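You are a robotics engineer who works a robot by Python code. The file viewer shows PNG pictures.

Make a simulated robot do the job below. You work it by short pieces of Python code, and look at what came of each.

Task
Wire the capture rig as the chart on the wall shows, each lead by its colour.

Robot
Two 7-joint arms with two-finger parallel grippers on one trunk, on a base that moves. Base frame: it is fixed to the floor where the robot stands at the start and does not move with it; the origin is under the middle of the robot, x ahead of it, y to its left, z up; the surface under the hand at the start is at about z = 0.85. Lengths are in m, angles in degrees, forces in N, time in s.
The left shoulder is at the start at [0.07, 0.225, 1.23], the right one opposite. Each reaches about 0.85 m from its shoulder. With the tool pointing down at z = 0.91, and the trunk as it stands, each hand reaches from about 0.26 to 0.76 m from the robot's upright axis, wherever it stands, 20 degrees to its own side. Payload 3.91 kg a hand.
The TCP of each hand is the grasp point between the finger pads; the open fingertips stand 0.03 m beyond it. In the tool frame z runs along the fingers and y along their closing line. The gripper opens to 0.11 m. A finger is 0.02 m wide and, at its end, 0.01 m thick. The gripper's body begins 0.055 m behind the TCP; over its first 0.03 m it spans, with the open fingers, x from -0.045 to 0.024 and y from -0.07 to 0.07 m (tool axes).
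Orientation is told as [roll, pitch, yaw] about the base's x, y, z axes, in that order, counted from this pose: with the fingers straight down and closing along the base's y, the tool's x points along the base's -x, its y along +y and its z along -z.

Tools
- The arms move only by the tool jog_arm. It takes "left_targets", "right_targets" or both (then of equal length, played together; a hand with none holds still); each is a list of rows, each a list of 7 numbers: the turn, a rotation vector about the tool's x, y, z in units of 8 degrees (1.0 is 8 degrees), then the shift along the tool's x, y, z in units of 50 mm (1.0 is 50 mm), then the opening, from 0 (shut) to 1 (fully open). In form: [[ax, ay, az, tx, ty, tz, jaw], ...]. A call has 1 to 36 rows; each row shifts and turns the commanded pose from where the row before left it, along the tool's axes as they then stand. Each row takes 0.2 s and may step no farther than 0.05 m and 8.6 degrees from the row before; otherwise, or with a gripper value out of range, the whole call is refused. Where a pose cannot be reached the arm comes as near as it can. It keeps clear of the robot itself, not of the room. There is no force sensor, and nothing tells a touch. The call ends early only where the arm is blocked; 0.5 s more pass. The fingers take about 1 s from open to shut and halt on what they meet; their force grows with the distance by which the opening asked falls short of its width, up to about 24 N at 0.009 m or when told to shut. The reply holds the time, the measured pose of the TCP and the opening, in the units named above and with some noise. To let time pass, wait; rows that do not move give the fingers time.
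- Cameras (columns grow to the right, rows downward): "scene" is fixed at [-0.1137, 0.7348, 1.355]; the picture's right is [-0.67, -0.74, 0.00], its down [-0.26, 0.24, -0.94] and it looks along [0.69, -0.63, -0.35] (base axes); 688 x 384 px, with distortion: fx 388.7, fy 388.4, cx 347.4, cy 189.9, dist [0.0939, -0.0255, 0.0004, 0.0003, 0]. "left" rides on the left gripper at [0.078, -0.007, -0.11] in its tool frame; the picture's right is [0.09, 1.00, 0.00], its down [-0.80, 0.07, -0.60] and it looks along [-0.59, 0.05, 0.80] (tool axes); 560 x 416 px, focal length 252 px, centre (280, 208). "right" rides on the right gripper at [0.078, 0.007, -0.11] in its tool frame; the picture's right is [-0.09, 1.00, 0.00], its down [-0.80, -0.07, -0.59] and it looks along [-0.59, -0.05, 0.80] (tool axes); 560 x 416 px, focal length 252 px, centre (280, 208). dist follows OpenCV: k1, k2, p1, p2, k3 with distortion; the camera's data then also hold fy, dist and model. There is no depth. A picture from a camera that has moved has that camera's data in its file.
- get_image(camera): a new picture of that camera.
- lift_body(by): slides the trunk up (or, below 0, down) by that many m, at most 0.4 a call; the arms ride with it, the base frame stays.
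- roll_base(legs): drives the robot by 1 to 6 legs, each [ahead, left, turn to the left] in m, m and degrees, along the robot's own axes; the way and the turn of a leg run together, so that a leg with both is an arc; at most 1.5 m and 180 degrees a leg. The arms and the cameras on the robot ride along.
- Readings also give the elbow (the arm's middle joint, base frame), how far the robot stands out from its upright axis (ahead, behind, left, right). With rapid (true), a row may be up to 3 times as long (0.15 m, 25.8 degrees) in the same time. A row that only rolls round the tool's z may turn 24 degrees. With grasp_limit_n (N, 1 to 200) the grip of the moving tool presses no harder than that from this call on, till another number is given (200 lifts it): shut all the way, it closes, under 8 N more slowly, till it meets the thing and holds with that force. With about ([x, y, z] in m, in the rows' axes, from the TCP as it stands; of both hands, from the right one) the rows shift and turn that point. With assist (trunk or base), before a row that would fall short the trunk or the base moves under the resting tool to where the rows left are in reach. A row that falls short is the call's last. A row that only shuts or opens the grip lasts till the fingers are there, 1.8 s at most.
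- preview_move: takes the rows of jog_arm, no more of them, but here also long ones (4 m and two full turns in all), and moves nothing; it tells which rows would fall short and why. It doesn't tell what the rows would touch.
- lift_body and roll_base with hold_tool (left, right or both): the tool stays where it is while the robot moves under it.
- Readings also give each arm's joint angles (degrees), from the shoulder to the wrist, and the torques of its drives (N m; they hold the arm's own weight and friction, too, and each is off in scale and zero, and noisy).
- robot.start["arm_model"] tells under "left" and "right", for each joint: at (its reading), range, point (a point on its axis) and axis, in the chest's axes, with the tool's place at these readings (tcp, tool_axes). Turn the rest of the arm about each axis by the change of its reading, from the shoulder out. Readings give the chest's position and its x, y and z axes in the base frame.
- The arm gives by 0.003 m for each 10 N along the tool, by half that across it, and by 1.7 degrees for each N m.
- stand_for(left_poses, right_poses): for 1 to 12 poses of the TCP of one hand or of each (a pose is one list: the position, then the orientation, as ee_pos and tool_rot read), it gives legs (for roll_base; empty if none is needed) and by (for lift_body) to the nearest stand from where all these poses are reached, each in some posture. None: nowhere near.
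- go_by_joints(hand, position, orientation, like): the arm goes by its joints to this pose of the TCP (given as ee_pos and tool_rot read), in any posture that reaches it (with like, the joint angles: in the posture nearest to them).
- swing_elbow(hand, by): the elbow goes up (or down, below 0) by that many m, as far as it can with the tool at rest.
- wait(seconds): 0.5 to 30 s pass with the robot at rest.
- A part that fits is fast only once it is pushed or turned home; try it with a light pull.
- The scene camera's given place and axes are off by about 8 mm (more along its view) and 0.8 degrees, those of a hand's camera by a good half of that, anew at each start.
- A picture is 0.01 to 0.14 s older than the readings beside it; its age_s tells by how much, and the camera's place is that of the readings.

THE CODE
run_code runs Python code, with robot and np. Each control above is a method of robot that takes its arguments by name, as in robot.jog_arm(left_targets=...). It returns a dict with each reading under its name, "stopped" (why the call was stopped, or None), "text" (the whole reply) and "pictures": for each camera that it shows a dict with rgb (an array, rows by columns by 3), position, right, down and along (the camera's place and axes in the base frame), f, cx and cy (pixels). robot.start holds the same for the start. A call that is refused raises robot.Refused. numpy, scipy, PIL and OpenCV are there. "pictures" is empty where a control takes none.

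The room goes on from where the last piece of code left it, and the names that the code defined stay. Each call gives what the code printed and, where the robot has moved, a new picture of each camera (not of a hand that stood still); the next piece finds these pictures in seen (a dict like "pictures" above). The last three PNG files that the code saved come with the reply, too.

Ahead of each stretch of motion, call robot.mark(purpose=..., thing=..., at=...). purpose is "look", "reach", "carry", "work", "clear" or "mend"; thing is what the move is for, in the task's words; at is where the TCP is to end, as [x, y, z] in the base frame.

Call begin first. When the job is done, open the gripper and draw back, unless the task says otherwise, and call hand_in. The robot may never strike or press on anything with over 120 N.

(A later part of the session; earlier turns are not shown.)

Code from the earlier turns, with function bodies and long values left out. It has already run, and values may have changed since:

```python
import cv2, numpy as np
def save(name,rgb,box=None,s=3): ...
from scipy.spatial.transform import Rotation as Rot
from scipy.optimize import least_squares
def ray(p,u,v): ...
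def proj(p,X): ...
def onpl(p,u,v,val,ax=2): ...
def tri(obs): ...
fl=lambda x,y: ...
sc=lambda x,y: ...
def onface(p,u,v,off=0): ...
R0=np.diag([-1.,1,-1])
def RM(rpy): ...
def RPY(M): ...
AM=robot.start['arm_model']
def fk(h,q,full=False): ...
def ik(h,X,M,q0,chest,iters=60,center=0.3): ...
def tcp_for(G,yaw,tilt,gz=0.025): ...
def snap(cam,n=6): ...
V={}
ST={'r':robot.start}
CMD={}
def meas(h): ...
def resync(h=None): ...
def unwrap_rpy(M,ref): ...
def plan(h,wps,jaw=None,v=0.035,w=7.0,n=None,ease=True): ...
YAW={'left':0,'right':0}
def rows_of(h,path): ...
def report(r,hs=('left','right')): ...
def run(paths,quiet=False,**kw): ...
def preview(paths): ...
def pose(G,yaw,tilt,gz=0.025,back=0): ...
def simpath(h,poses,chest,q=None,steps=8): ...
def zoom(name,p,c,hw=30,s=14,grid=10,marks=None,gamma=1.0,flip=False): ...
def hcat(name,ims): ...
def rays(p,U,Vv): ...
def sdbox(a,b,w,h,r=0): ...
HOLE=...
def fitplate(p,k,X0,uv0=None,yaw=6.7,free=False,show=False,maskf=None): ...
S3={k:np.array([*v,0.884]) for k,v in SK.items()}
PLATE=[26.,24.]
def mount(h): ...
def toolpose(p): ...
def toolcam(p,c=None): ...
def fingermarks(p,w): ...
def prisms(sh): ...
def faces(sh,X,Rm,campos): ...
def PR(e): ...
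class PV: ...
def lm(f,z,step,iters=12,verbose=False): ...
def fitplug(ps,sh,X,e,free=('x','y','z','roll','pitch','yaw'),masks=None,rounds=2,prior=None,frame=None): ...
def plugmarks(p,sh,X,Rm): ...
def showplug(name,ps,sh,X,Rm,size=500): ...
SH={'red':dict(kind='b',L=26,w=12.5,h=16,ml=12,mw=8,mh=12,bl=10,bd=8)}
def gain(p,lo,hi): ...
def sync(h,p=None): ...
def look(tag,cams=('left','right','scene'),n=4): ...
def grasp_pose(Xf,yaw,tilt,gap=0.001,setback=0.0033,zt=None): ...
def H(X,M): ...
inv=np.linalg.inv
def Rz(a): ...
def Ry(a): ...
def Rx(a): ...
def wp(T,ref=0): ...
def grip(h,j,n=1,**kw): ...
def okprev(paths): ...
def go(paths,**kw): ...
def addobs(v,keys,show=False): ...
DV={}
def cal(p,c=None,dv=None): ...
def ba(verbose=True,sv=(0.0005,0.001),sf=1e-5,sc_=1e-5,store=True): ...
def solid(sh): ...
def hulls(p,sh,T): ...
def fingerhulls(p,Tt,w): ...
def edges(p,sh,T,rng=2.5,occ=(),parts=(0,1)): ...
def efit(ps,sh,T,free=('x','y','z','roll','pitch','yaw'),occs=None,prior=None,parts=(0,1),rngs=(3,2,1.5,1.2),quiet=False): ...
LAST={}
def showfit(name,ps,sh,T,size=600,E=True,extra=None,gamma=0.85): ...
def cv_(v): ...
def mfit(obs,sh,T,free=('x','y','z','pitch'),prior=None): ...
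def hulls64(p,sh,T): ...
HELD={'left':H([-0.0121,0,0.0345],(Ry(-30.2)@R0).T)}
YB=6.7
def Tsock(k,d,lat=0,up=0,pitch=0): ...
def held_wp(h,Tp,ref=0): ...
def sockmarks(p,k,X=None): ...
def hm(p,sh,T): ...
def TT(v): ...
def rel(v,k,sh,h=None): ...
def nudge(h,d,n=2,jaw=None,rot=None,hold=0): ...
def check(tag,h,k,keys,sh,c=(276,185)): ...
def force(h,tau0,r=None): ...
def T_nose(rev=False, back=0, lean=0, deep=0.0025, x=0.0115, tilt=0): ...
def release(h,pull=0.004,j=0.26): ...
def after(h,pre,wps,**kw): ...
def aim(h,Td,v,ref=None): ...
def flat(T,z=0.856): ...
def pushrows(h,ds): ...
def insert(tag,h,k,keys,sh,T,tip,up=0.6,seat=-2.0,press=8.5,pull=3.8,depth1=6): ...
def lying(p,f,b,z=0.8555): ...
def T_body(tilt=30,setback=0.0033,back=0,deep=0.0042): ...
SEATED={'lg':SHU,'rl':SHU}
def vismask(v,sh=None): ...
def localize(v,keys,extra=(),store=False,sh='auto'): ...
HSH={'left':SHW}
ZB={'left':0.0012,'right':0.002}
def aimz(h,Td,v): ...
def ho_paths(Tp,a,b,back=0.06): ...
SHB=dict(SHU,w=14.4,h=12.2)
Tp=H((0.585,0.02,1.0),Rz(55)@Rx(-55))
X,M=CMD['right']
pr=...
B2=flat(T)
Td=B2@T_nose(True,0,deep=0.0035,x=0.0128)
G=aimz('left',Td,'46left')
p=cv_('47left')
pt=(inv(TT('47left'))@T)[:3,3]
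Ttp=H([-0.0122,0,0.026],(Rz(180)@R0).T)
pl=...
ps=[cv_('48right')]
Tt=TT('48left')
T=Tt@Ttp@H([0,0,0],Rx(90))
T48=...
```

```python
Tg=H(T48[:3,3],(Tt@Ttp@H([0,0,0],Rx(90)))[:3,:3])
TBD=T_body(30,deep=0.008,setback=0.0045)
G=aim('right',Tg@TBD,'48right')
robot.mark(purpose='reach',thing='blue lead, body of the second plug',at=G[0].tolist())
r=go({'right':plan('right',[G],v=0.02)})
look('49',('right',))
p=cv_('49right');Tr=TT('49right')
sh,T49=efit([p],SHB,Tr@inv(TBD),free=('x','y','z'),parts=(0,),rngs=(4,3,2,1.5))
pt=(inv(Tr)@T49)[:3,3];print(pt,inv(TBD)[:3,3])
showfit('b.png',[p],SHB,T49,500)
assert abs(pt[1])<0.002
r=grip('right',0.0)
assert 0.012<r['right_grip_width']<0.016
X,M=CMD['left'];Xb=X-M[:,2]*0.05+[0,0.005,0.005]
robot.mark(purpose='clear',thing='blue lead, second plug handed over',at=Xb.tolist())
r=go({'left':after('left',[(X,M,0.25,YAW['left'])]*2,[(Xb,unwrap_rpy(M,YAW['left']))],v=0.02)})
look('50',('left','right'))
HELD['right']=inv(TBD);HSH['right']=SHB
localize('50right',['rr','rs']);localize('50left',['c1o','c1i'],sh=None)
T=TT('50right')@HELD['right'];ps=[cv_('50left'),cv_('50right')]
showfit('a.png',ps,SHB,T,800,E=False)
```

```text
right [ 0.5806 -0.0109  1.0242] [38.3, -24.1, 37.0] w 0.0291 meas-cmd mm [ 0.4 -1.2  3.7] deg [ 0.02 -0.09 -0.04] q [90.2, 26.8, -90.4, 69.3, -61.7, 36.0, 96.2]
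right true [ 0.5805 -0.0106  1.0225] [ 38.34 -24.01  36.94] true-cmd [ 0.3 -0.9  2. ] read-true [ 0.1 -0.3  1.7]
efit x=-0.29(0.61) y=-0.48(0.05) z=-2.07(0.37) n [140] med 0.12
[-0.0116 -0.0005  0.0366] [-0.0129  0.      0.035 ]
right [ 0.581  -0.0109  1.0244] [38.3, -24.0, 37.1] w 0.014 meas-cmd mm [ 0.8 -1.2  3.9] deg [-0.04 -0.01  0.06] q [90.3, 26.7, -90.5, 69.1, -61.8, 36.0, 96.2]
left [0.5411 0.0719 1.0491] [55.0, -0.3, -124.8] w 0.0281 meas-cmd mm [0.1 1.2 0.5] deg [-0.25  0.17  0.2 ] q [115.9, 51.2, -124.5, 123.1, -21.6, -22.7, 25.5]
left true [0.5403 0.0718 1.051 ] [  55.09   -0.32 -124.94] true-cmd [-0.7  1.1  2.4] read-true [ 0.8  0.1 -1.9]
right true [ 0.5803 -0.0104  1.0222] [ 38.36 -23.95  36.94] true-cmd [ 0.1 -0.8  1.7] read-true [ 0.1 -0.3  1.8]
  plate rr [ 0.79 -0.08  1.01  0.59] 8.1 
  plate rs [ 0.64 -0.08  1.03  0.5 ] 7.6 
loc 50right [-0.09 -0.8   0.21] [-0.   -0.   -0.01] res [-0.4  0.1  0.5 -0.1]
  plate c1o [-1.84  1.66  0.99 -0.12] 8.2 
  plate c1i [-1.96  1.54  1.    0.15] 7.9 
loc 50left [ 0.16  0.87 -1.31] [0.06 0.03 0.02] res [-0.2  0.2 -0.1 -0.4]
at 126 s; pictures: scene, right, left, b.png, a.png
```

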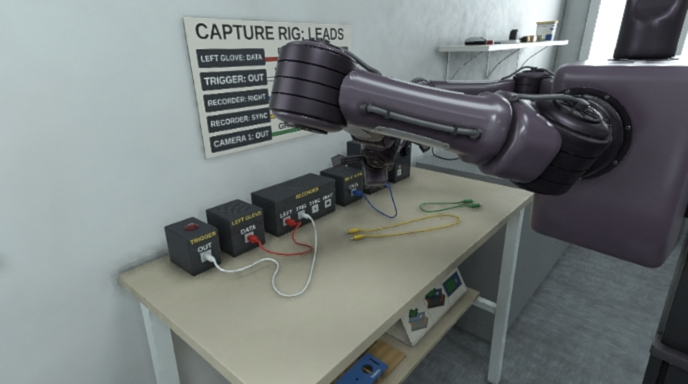

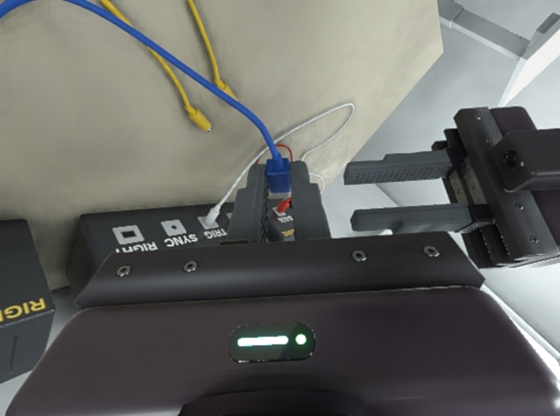

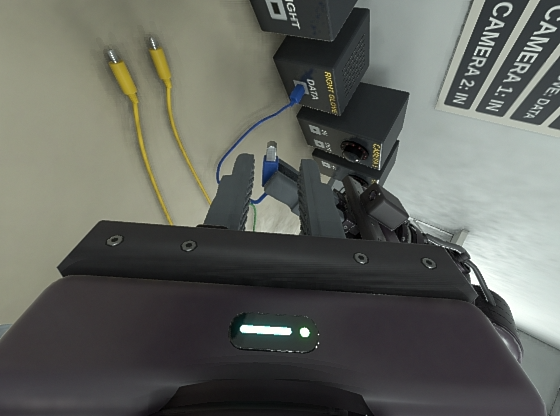

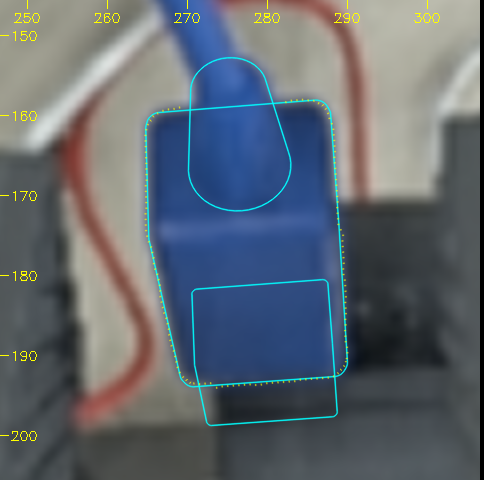

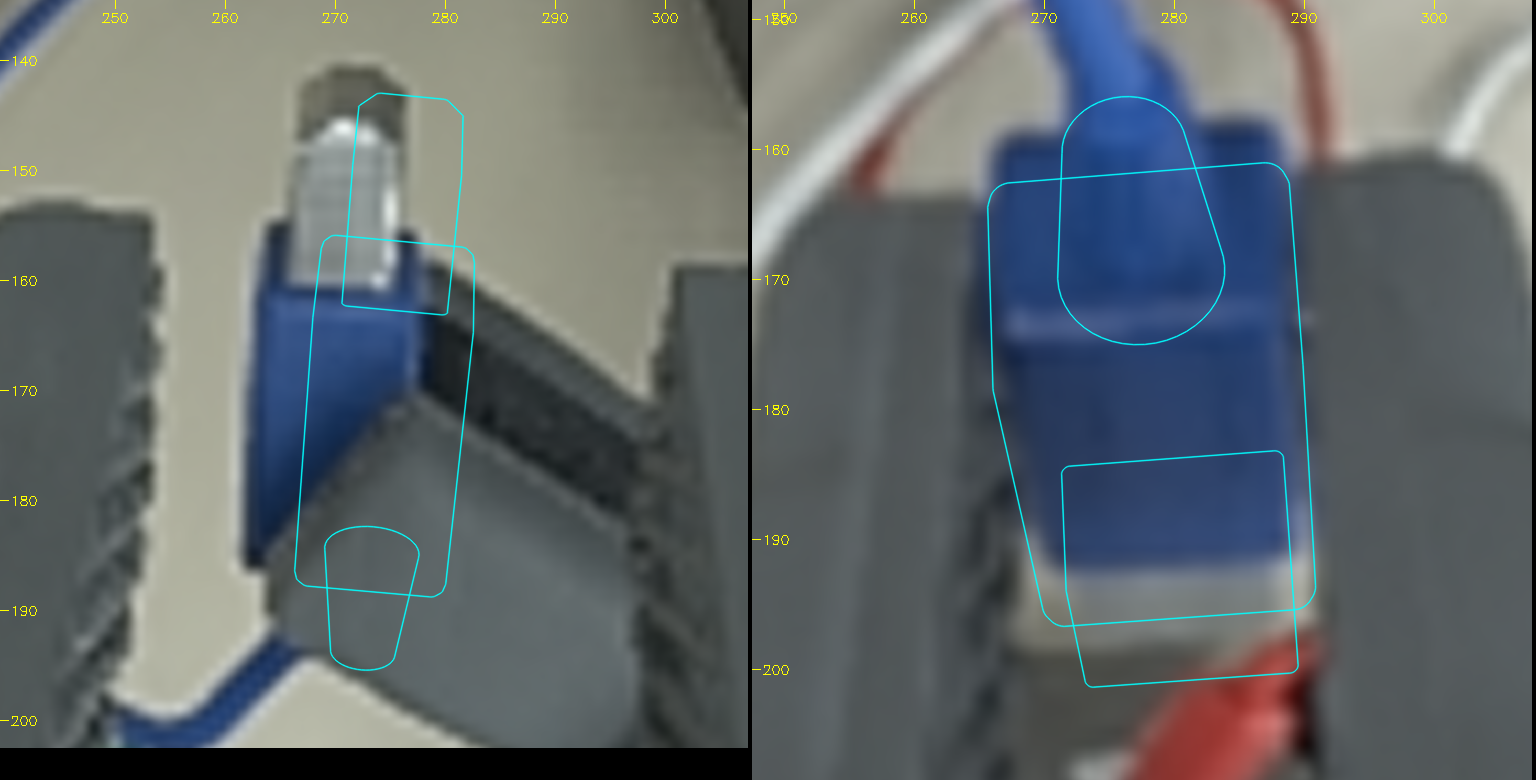

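```python
a,b=ps
sh,T=mfit([(a,1,(266.2,152),(-1,0)),(a,1,(276,152),(1,0)),(a,0,(262.6,168),(-1,0)),(a,0,(261.7,183),(-1,0)),(a,1,(271.5,140.7),(0,-1)),(a,0,(264.7,155),(0,-1)),(a,0,(263,186.3),(0,1)),
(b,0,(280,191.9),(0,1)),(b,1,(278,198),(0,1)),(b,0,(285,157.8),(0,-1)),(b,0,(268,158.8),(0,-1)),(b,0,(288.6,161),(1,0)),(b,0,(265.6,161),(-1,0)),(b,0,(269.7,189),(-1,0))],SHB,T,free=('x','y','z','pitch'))
HELD['right']=inv(TT('50right'))@T;print(HELD['right'])
showfit('a.png',ps,SHB,T,700,E=False)
G=held_wp('right',Tsock('rr',-0.021,0,0))
pr=plan('right',[held_wp('right',H((0.66,0.015,0.965),Rz(27)@Rx(14))),held_wp('right',Tsock('rr',-0.04,0,0.015)),G],v=0.025,w=6)
pl=plan('left',[((0.53,0.24,1.09),[15,-15,-110])],n=len(pr))
print(okprev({'right':after('right',pr,[held_wp('right',Tsock('rr',0.01))]),'left':pl}))
```

```text
mfit x=1.63 y=0.06 z=-3.92 pitch=0.02 res [ 0.3 -0.4  0.3  0.3  0.2 -0.6  0.5 -0.2  0.8 -0.4 -0.  -0.2  0.3 -0.2]
[[-0.8658  0.     -0.5003 -0.0123]
 [-0.      1.      0.      0.0001]
 [ 0.5003  0.     -0.8658  0.0392]
 [ 0.      0.      0.      1.    ]]
(True, 'every row is in reach')
at 126 s; pictures: scene, a.png
```

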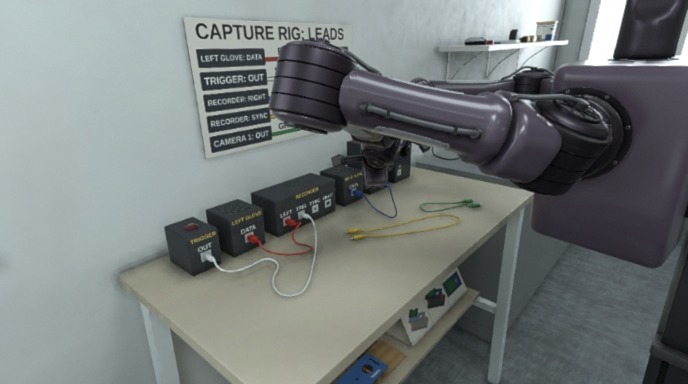

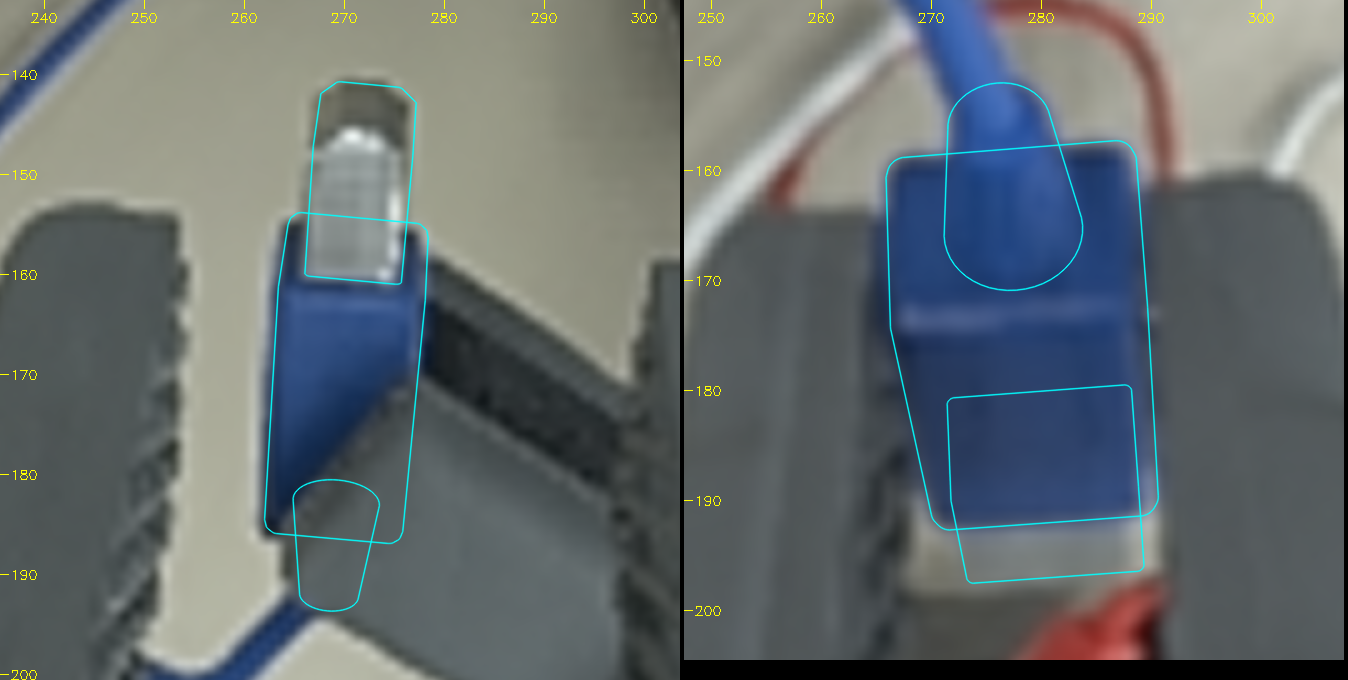

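```python
robot.mark(purpose='carry',thing='blue lead, second plug, to RECORDER: RIGHT',at=G[0].tolist())
r=go({'right':pr,'left':pl})
T,tip=check('51','right','rr',['rr','rs','rt','rg'],SHB,c=(280,187))
```

```text
right [0.708  0.0206 0.9159] [0.3, -29.8, 6.8] w 0.014 meas-cmd mm [-1.6 -0.2 -0.5] deg [0.23 0.25 0.25] q [85.4, -2.7, -100.1, 41.1, -55.8, -13.7, 125.9]
left [0.5338 0.2406 1.09  ] [15.1, -15.2, -109.9] w 0.0281 meas-cmd mm [3.8 0.6 0. ] deg [-0.22 -0.02  0.13] q [129.7, 54.8, -122.9, 99.6, -64.9, 28.8, 30.7]
right true [0.7082 0.0219 0.9167] [  0.44 -29.76   6.59] true-cmd [-1.4  1.1  0.2] read-true [-0.2 -1.3 -0.8]
  plate rr [1.08 0.3  1.01 0.69] 5.2 
  plate rs [0.64 0.52 1.   0.53] 7.5 
  plate rt [-0.03  0.76  1.    0.49] 11.6 REJECT
  plate rg [2.29 0.47 1.01 0.45] 11.1 REJECT
loc 51right [-1.06 -1.1   0.22] [-0.06 -0.    0.01] res [-0.3  1.   0.2 -1. ]
front [-23.57   0.52   0.3 ] tip [-10.98   0.54   0.24] rpy [0.33 0.27 0.12]
at 130 s; pictures: scene, right, left, a.png
```

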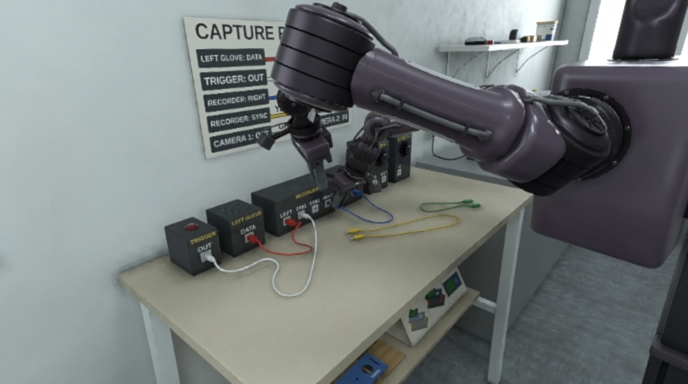

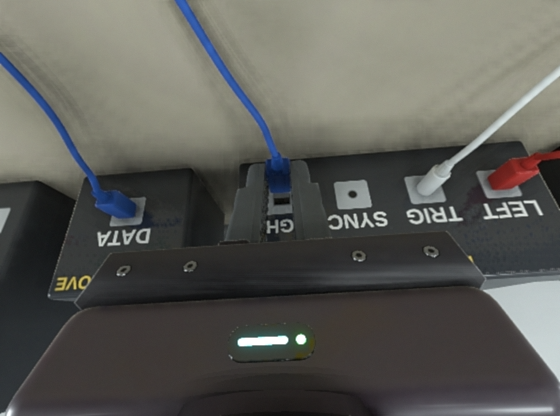

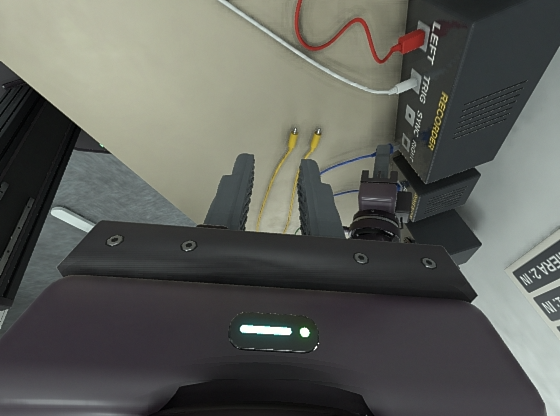

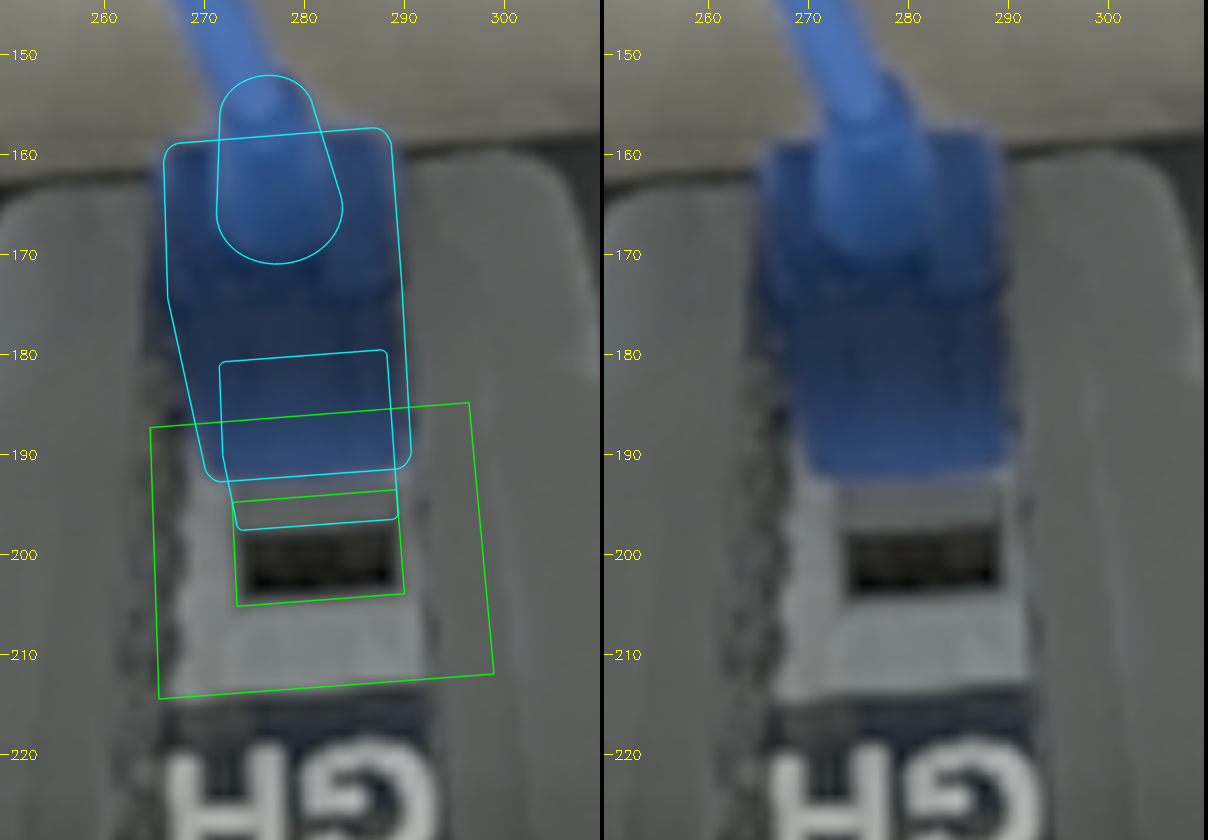

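```python
def localize(v,keys,extra=(),store=False,sh='auto'):
    p=cal(V[v]);ob=[];h=V[v]['cam'];m=vismask(v,HSH.get(h) if isinstance(sh,str) else sh);txt=[]
    for k in keys:
        try: u,z,rms=fitplate(p,k,S3[k],yaw=YB,maskf=m)
        except Exception as e: txt.append(k+':fail');continue
        good=rms<(13.5 if k in SEATED else 11) and abs(z[2]-1.005)<0.04 and abs(z[:2]).max()<5
        if good: ob.append((S3[k],u,0.22 if k in SEATED else 0.1))
        txt.append(k+(':ok' if good else f':REJECT{z.round(1)},{rms:.0f}'))
    ob+=list(extra)
    if not ob: DV.pop(v,None);print('loc none',txt);return
    def f(d):
        q=cal(V[v],dv=d);return np.r_[np.concatenate([(proj(q,X)-u)/s for X,u,s in ob]),d[:3]/0.0012,d[3:]/0.0012]
    o=least_squares(f,np.zeros(6),x_scale=0.001);DV[v]=o.x
    print('loc',v,txt,(o.x[:3]*1000).round(2),'res',o.fun[:2*len(ob)].round(1))
ok,q0=insert('52','right','rr',['rs','rt','rg'],SHB,T,tip,up=0.0,seat=-0.3,press=6.0,pull=2.8)
```

```text
half-way force [ 6.9 -0.3 -2.3]
right true [0.7251 0.0227 0.9168] [ -0.12 -29.78   6.92] true-cmd [-1.4  0.5  0.6] read-true [-0.4  0.3  0.4]
loc 52aright ['rs:ok', 'rt:ok', 'rg:ok'] [-1.15 -0.51 -0.31] res [-0.5  0.6  1.  -0.8  0.2 -0.5]
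front [-6.73 -0.08 -0.12] tip [ 5.87 -0.05 -0.17] rpy [-0.07  0.25  0.18]
press force [25.9  1.2 -7.3]
right true [0.7328 0.0237 0.9171] [  0.03 -29.14   6.86] true-cmd [-6.   0.1  0.9] read-true [-1.  -0.6  0.3]
loc 52bright ['rs:ok', 'rt:ok', 'rg:ok'] [-1.86 -0.58 -0.41] res [-0.2  0.4  0.5 -0.6 -0.  -0.5]
front [ 0.04  0.   -0.26] tip [12.63  0.04 -0.46] rpy [0.06 0.9  0.17]
overshoot 5.730347948010267
pull force [ 1.1 -0.1  0.9]
right true [0.7318 0.0239 0.9171] [  0.03 -29.8    6.83] true-cmd [1.4 1.3 0.9] read-true [-0.4 -0.8 -0.1]
loc 52cright ['rs:ok', 'rt:ok', 'rg:ok'] [-1.22 -0.82 -0.8 ] res [-0.2  0.4  0.3 -0.9  0.  -0.1]
front [-0.05 -0.02 -0.29] tip [12.55  0.02 -0.34] rpy [0.01 0.24 0.16]
HOLDS
at 134 s; pictures: scene, right, a.png
```

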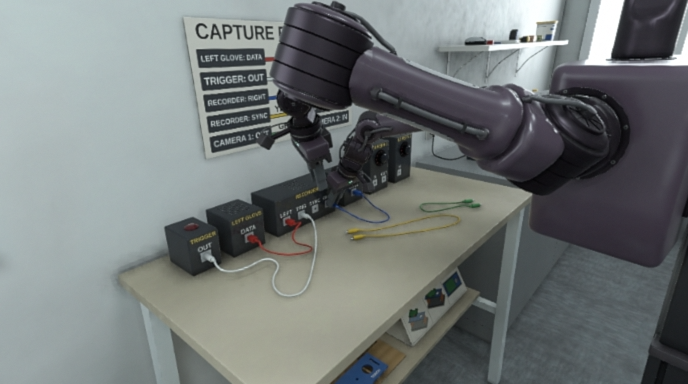

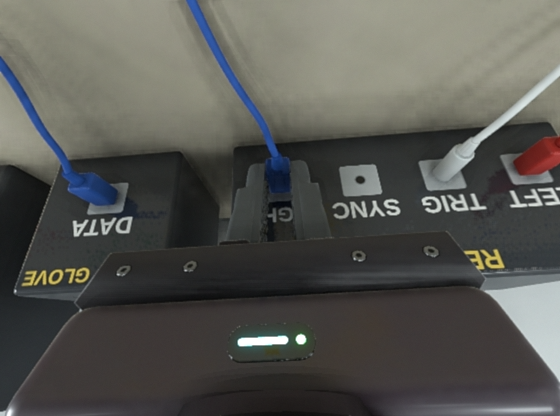

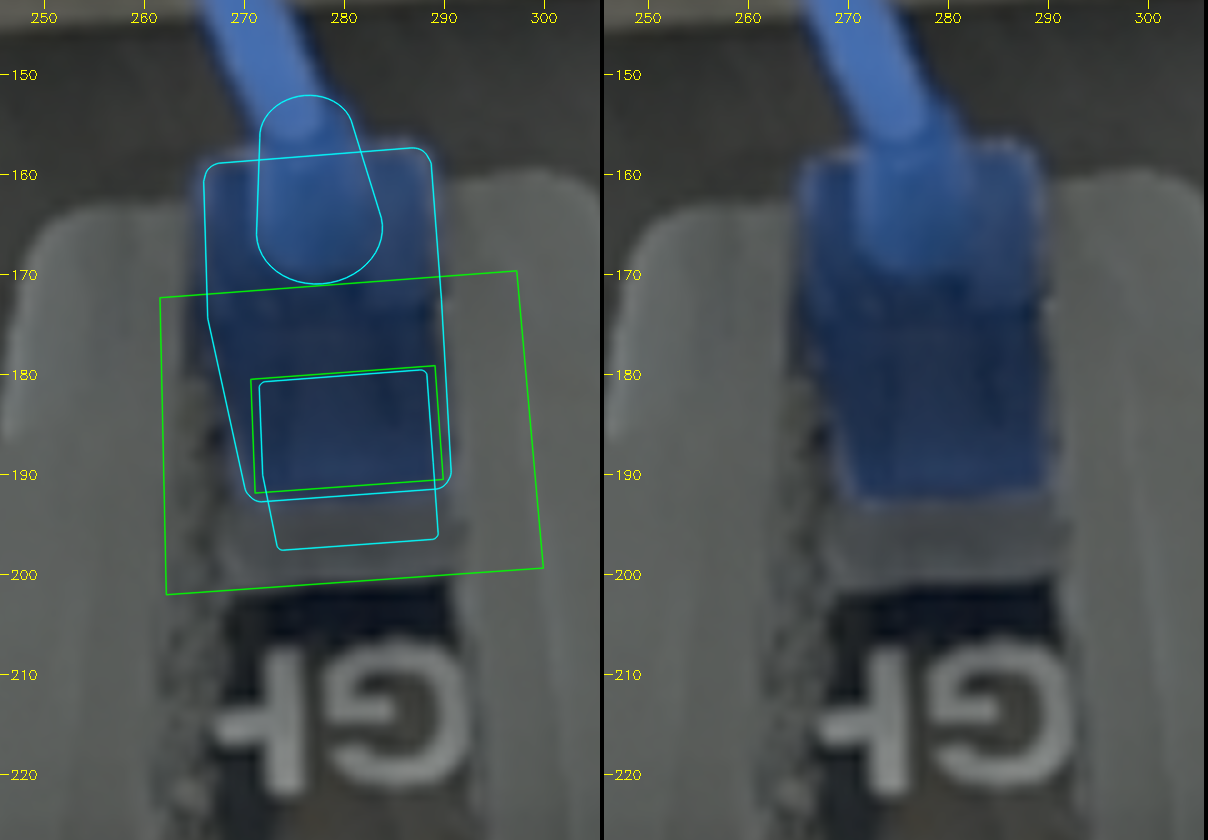

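```python
import inspect
robot.mark(purpose='work',thing='light pull on the blue plug in RECORDER RIGHT',at=meas('right')[0].tolist())
pushrows('right',[[-1.6,0,0]]*2);print(force('right',q0))
T,tip=check('53','right','rr',['rs','rt'],HSH['right'],c=(280,187))
print(T[:3,3]*1000)
```

```text
[-5.2 -0.9  3.2]
right true [0.7323 0.0234 0.916 ] [ -0.02 -30.05   6.79] true-cmd [ 3.5  0.9 -0.2] read-true [-1.  -0.3  0.9]
loc 53right ['rs:ok', 'rt:ok'] [-1.86 -0.26  0.15] res [-0.2  0.3  0.5 -0.7]
front [-0.09 -0.   -0.25] tip [12.51  0.02 -0.25] rpy [-0.03 -0.02  0.1 ]
[-0.0892 -0.0035 -0.2512]
at 134 s; pictures: scene, a.png
```

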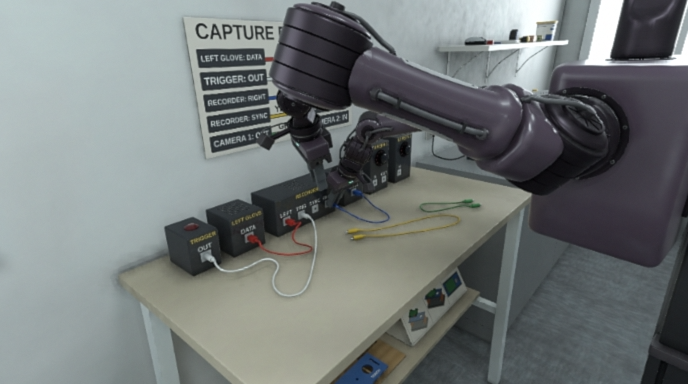

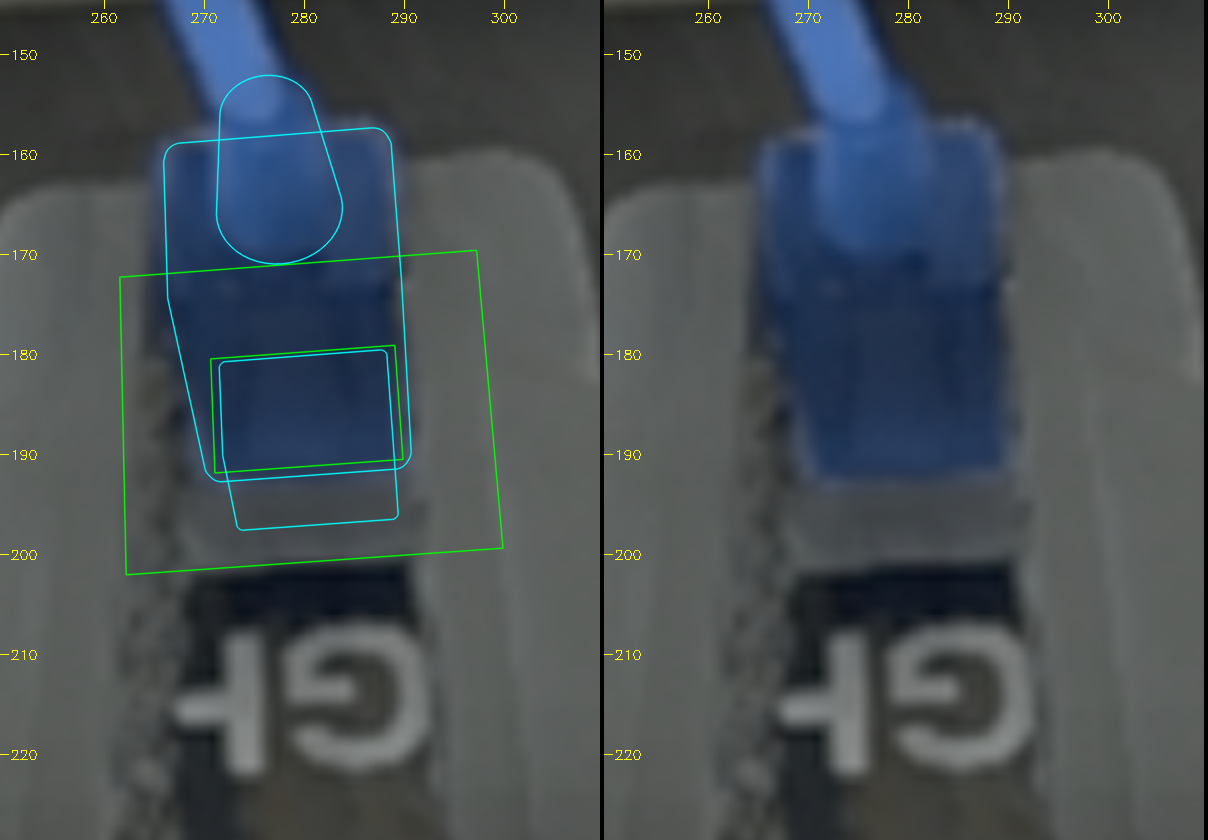

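```python
look('54',('left','scene'))
p=cv_('54left')
from PIL import Image
Image.fromarray(np.array(V['54left']['rgb']).astype(np.uint8)).resize((1120,832),Image.LANCZOS).save('a.png')
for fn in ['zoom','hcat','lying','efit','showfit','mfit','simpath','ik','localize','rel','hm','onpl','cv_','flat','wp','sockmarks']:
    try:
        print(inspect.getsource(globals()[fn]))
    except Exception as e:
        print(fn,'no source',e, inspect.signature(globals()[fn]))
```

```text
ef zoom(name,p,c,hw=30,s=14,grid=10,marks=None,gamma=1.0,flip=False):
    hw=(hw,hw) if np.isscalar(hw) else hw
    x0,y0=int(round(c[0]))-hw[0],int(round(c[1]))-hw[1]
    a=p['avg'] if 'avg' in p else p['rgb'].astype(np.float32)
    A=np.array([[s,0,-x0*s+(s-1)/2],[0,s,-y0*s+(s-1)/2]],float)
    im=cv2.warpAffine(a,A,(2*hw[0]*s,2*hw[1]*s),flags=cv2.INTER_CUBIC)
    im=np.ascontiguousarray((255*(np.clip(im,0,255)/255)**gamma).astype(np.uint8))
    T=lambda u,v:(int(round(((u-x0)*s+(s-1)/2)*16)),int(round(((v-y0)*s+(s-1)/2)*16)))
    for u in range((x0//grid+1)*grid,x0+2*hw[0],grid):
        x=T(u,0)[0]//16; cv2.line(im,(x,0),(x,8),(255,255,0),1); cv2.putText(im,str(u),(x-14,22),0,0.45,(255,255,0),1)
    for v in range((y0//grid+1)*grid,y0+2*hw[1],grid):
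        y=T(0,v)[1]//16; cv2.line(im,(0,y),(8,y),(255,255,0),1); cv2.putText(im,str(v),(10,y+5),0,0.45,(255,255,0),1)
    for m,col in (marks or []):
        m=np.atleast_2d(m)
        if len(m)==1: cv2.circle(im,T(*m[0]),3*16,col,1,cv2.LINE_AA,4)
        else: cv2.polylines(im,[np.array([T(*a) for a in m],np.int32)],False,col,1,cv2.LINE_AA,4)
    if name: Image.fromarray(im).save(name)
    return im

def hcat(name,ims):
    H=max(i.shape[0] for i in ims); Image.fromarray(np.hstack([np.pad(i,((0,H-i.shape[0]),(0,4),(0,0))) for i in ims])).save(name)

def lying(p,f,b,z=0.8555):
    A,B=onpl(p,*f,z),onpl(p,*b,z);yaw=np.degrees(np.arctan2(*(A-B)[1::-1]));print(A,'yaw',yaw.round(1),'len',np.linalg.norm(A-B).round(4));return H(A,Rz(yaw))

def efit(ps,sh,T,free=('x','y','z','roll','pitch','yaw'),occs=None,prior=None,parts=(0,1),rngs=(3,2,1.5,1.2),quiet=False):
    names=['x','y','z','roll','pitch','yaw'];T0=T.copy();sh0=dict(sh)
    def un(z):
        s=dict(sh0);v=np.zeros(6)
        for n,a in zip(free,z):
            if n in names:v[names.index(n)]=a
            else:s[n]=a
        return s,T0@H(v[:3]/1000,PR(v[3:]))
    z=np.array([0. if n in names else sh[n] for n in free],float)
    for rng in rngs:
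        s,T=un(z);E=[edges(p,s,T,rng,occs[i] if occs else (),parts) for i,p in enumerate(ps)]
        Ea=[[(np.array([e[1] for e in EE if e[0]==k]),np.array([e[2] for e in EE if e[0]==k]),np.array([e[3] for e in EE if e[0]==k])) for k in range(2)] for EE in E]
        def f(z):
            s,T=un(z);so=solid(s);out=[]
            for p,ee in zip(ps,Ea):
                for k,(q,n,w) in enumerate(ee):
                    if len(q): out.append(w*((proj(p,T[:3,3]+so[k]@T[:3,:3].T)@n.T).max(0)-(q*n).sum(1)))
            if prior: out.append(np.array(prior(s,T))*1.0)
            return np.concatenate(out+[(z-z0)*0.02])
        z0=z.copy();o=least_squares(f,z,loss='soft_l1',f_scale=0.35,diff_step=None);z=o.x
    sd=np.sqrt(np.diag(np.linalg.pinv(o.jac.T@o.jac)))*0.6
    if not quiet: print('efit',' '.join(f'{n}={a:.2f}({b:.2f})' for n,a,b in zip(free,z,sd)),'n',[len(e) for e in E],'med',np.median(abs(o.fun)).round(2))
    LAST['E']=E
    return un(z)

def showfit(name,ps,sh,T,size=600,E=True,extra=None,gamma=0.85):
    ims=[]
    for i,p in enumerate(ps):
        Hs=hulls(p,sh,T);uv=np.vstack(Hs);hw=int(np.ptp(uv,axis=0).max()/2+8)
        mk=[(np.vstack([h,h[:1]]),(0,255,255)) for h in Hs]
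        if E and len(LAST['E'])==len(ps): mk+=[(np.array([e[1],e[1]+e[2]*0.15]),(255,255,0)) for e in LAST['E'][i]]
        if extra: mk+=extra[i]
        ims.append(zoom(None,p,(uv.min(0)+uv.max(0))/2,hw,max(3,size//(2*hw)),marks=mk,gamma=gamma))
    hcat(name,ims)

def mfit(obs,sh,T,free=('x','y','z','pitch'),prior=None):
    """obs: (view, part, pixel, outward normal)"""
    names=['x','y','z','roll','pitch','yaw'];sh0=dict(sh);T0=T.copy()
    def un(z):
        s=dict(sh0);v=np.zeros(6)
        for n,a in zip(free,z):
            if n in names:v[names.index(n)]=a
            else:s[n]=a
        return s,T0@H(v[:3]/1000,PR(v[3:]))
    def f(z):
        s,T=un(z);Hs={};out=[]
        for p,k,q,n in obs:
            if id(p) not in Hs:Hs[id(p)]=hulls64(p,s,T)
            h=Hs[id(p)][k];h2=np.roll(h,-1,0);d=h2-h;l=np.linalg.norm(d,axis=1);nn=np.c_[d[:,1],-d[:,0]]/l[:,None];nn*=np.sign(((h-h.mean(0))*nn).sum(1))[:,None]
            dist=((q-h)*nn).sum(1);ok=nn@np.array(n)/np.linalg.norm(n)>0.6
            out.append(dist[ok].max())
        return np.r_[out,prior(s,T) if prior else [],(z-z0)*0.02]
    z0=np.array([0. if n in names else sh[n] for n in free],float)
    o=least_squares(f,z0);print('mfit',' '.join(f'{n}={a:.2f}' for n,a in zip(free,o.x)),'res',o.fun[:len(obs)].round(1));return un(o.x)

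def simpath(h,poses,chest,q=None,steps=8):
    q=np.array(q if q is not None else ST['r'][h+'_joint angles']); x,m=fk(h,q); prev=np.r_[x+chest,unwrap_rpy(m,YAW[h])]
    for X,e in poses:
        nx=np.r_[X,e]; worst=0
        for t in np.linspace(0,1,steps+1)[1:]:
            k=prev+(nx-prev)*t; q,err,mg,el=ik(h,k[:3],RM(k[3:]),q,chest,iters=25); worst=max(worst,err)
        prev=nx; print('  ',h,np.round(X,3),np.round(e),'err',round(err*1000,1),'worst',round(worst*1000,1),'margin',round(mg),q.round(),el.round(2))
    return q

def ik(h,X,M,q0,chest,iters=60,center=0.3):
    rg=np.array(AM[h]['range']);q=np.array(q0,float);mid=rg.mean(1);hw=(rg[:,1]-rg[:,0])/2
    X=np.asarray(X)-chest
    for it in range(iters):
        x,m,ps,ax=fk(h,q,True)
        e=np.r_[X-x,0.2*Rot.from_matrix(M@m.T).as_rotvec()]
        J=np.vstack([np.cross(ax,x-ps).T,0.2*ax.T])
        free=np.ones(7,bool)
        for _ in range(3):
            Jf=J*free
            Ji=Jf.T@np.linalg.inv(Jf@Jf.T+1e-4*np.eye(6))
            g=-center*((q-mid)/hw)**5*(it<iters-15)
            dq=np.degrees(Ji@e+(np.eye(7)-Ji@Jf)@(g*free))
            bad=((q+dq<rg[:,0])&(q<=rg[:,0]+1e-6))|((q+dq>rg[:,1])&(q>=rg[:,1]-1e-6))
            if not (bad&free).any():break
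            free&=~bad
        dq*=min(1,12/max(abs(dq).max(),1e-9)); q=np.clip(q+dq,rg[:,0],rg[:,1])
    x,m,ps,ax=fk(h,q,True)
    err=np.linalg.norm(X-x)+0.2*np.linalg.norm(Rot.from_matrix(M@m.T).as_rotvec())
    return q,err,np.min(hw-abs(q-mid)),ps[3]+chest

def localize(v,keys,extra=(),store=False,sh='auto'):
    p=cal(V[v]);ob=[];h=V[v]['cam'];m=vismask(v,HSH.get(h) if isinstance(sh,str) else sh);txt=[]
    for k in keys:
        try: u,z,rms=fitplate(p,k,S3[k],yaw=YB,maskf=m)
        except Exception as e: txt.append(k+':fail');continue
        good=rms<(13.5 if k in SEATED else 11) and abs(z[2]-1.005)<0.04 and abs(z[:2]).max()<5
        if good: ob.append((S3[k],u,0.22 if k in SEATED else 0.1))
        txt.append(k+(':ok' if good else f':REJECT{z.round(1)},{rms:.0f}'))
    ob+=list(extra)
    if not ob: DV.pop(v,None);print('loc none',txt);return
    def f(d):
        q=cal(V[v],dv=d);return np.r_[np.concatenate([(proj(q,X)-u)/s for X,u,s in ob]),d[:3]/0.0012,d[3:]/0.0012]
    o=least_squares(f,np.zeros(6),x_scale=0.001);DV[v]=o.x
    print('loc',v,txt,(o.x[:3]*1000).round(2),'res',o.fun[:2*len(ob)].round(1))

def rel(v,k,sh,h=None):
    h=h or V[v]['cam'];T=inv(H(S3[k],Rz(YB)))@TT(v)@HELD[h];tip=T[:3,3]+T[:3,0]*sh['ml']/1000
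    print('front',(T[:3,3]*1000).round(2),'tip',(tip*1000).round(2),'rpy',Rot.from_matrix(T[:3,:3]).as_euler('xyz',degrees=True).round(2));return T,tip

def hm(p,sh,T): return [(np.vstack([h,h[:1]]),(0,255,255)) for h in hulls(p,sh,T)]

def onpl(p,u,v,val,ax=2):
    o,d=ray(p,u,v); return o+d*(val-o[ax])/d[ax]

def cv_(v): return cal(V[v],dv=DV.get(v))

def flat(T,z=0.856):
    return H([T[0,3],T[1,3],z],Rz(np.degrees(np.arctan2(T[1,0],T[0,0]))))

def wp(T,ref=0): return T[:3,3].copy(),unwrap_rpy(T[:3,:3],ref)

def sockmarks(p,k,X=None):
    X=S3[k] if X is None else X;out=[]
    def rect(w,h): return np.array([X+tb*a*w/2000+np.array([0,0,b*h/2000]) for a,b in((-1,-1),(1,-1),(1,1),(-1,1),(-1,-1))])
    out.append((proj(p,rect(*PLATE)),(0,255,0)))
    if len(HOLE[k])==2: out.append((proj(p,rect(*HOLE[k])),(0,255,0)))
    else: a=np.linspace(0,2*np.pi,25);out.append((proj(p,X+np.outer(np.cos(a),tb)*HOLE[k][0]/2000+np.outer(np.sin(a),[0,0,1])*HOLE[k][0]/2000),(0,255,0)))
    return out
at 134 s; pictures: a.png
```

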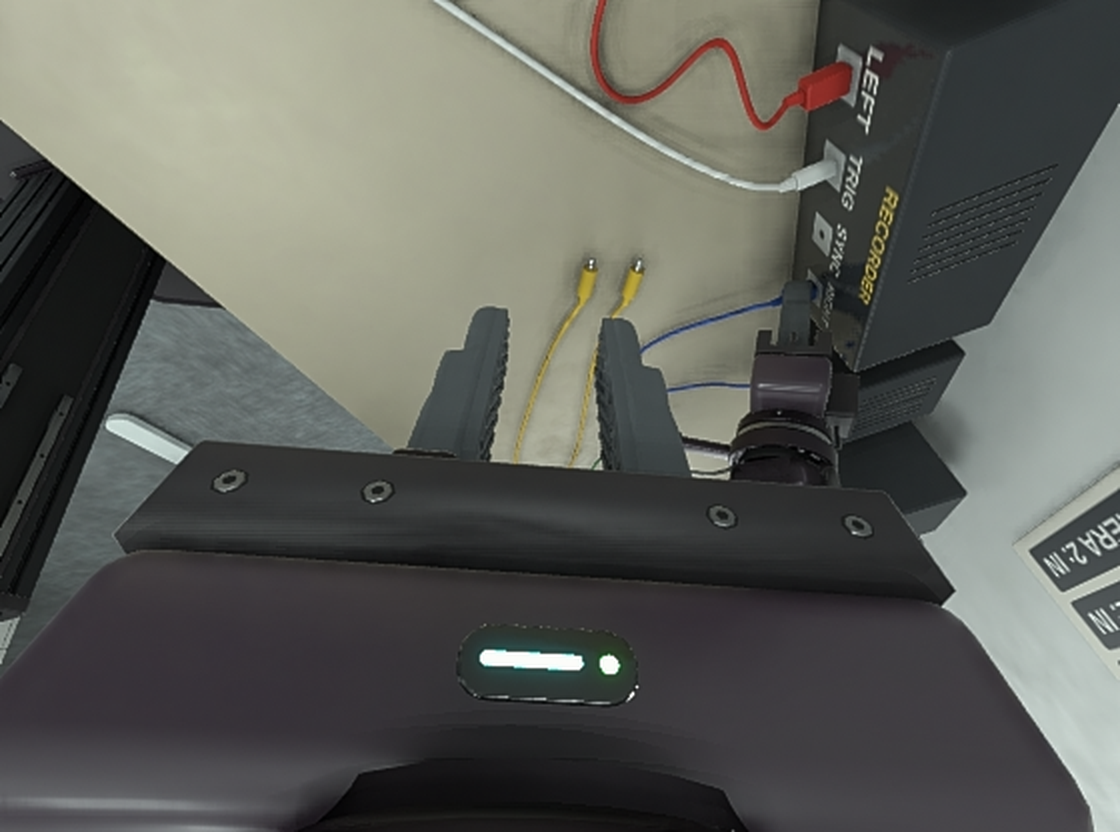

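```python
localize('54left',['rl','rt','rs'])
p=cv_('54left')
a=zoom(None,p,(305,143),(28,24),16)
ps=V['54scene']
b=zoom(None,ps,(410,215),(90,45),6,grid=20)
hcat('a.png',[a,b])
SHY=SH['yellow']
Y1=lying(p,(318.5,135),(315.5,149));Y2=lying(p,(294.8,134.5),(292.8,149))
print(ST['r']['text'])
```

```text
loc 54left ['rl:ok', 'rt:ok', 'rs:ok'] [-0.21  1.31 -1.23] res [ 0.5  0.3  0.4 -0.6 -0.6 -0. ]
[0.6199 0.0699 0.8555] yaw 76.0 len 0.0289
[0.5816 0.0847 0.8555] yaw 75.4 len 0.0291
clock: 134.0
left_ee_pos: [0.534, 0.2412, 1.0885]
left_tool_rot: [14.8, -15.1, -109.7]
left_grip_width: 0.0281
left_joint angles: [129.7, 54.5, -123.0, 99.7, -65.2, 28.7, 30.8]
left_joint torques: [15.02, -4.17, 8.25, -3.13, 0.64, 0.07, 0.19]
left_elbow: [0.2244, 0.4602, 1.3437]
right_ee_pos: [0.7313, 0.0231, 0.9169]
right_tool_rot: [-0.1, -30.0, 6.7]
right_grip_width: 0.014
right_joint angles: [85.3, -10.2, -105.1, 27.1, -53.7, -6.1, 123.1]
right_joint torques: [16.84, -0.91, 6.27, -1.01, 0.14, -0.16, 0.28]
right_elbow: [0.3632, -0.151, 1.199]
right joints allow a turn about the tool's z of: [160.0, -330.0]
trunk travel left (down, up): [-0.725, 0.215]
robot x, y, heading: [-0.003, 0.0009, -0.0]
stands out: [0.757, 0.265, 0.54, 0.287]
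chest position: [0.01, 0.0024, 1.23]
chest axes: [[1.0, 0.0001, -0.0069], [-0.0001, 1.0, -0.0018], [0.0069, 0.0018, 1.0]]
at 134 s; pictures: a.png
```

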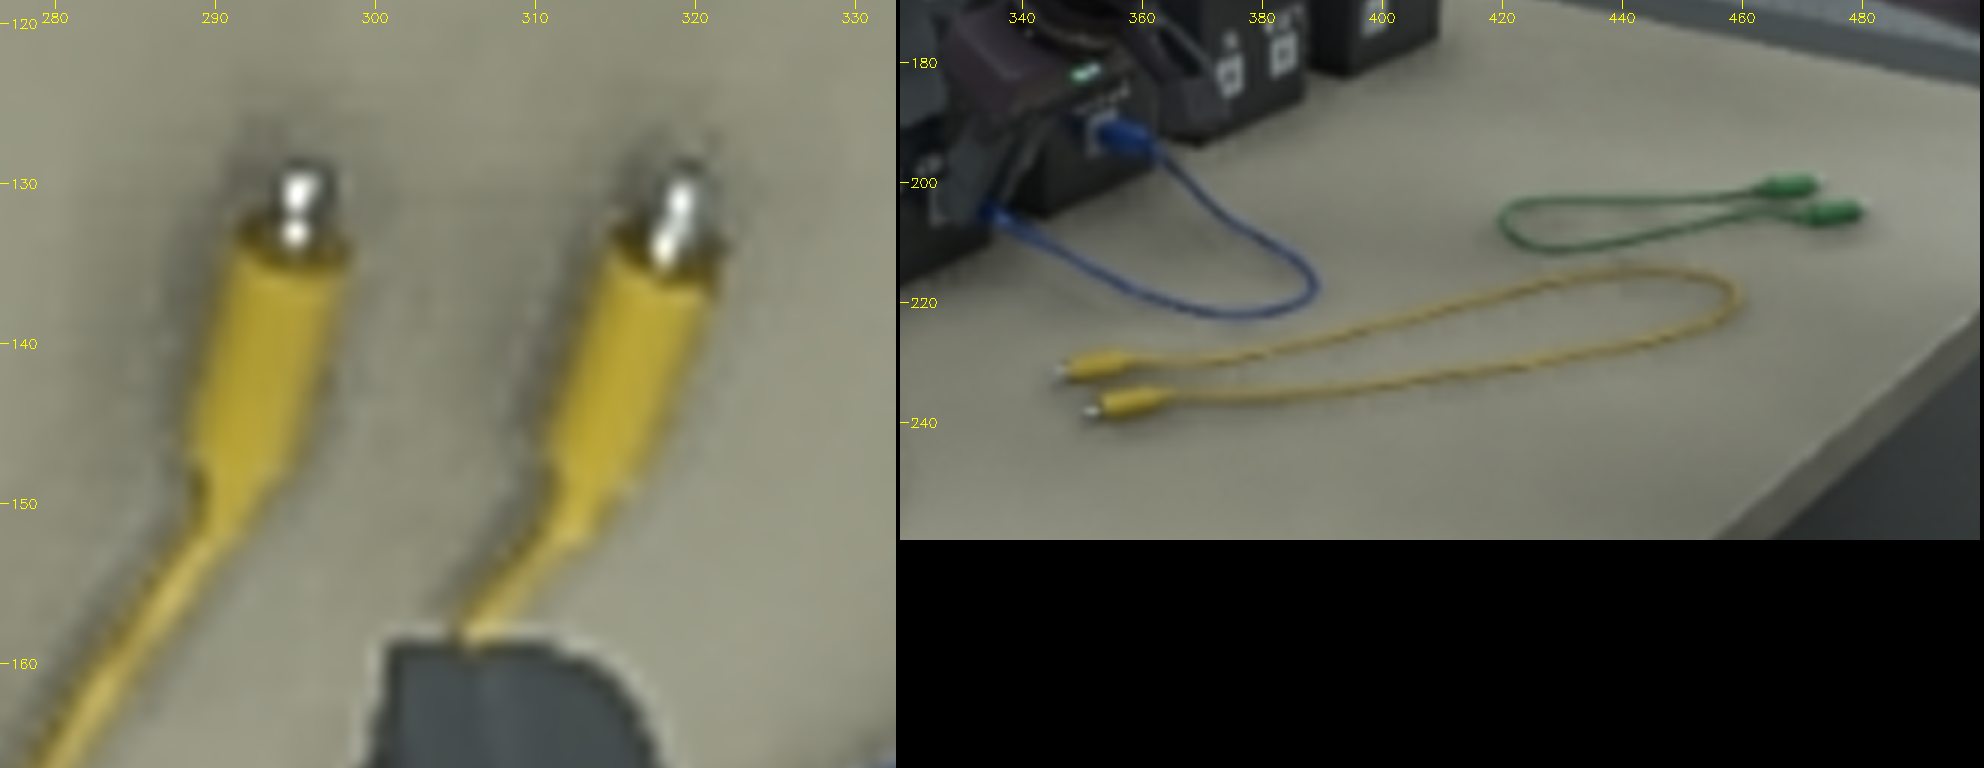

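```python
p=cv_('54left')
_,Y1=efit([p],SHY,flat(Y1,0.856),('x','y','yaw'),parts=(0,));E1=LAST['E']
_,Y2=efit([p],SHY,flat(Y2,0.856),('x','y','yaw'),parts=(0,))
for T in (Y1,Y2): print(T[:3,3].round(4),np.degrees(np.arctan2(T[1,0],T[0,0])).round(1))
zoom('a.png',p,(305,143),(28,24),16,marks=hm(p,SHY,Y1)+hm(p,SHY,Y2))
ch=np.array(ST['r']['chest position'])
Tb=T_body(40,0.0035,deep=0.0045)
poses=[wp(Y1@T_body(40,0.0035,back=0.05),70),wp(Y1@Tb,70),wp(Tsock('c1i',-0.04,0,0.015)@Tb),wp(Tsock('c1i',0.008)@Tb),wp(Y2@T_body(40,0.0035,back=0.05),70),wp(Y2@Tb,70),wp(Tsock('rs',-0.04,0,0.015)@Tb),wp(Tsock('rs',0.008)@Tb)]
simpath('right',poses,ch)
print(np.array(AM['right']['range']))
print(HOLE,PLATE)
```

```text
efit x=1.61(1.37) y=2.19(0.27) yaw=-0.24(2.54) n [44] med 0.32
efit x=1.26(1.18) y=1.41(0.24) yaw=-0.16(2.28) n [46] med 0.29
[0.6182 0.072  0.856 ] 75.8
[0.5806 0.0862 0.856 ] 75.2
   right [0.603 0.011 0.92 ] [  0. -40.  76.] err 0.0 worst 0.0 margin 31 [ 72.  26. -80.  72. -53.   7.  56.] [ 0.34 -0.34  1.15]
   right [0.611 0.042 0.882] [  0. -40.  76.] err 0.0 worst 0.0 margin 34 [ 69.  19. -81.  63. -50.   6.  52.] [ 0.35 -0.3   1.13]
   right [ 0.719 -0.223  0.929] [ -0. -40.   7.] err 0.0 worst 0.0 margin 36 [ 60.  37. -59.  70. -48. -33.  87.] [ 0.3  -0.39  1.12]
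   right [ 0.766 -0.217  0.914] [ -0. -40.   7.] err 0.0 worst 0.0 margin 41 [ 60.  26. -50.  52. -43. -33.  71.] [ 0.32 -0.34  1.1 ]
   right [0.564 0.025 0.92 ] [  0. -40.  75.] err 0.0 worst 0.0 margin 29 [ 66.  29. -74.  82. -55.  -2.  58.] [ 0.33 -0.35  1.13]
   right [0.573 0.056 0.882] [  0. -40.  75.] err 0.0 worst 0.0 margin 35 [ 66.  22. -79.  74. -49.  -1.  56.] [ 0.34 -0.32  1.12]
   right [0.684 0.074 0.929] [ -0. -40.   7.] err 0.0 worst 0.0 margin 23 [ 59.   0. -59.  58. -39. -59.  88.] [ 0.34 -0.21  1.09]
   right [0.731 0.08  0.914] [ -0. -40.   7.] err 0.0 worst 0.0 margin 14 [ 63.  -9. -57.  37. -28. -50.  74.] [ 0.34 -0.16  1.11]
[[ -66.  170.]
 [ -23.  147.]
 [-147.  147.]
 [   2.  144.]
 [ -84.   84.]
 [-115.  115.]
 [-172.  172.]]
{'to': (4.8,), 'rt': (4.8,), 'rs': (6.5,), 'c1i': (6.5,), 'c1o': (6.5,), 'c2i': (6.5,), 'lg': (13.2, 9.2), 'rl': (13.2, 9.2), 'rr': (13.2, 9.2), 'rg': (13.2, 9.2)} [26.0, 24.0]
at 134 s; pictures: a.png
```

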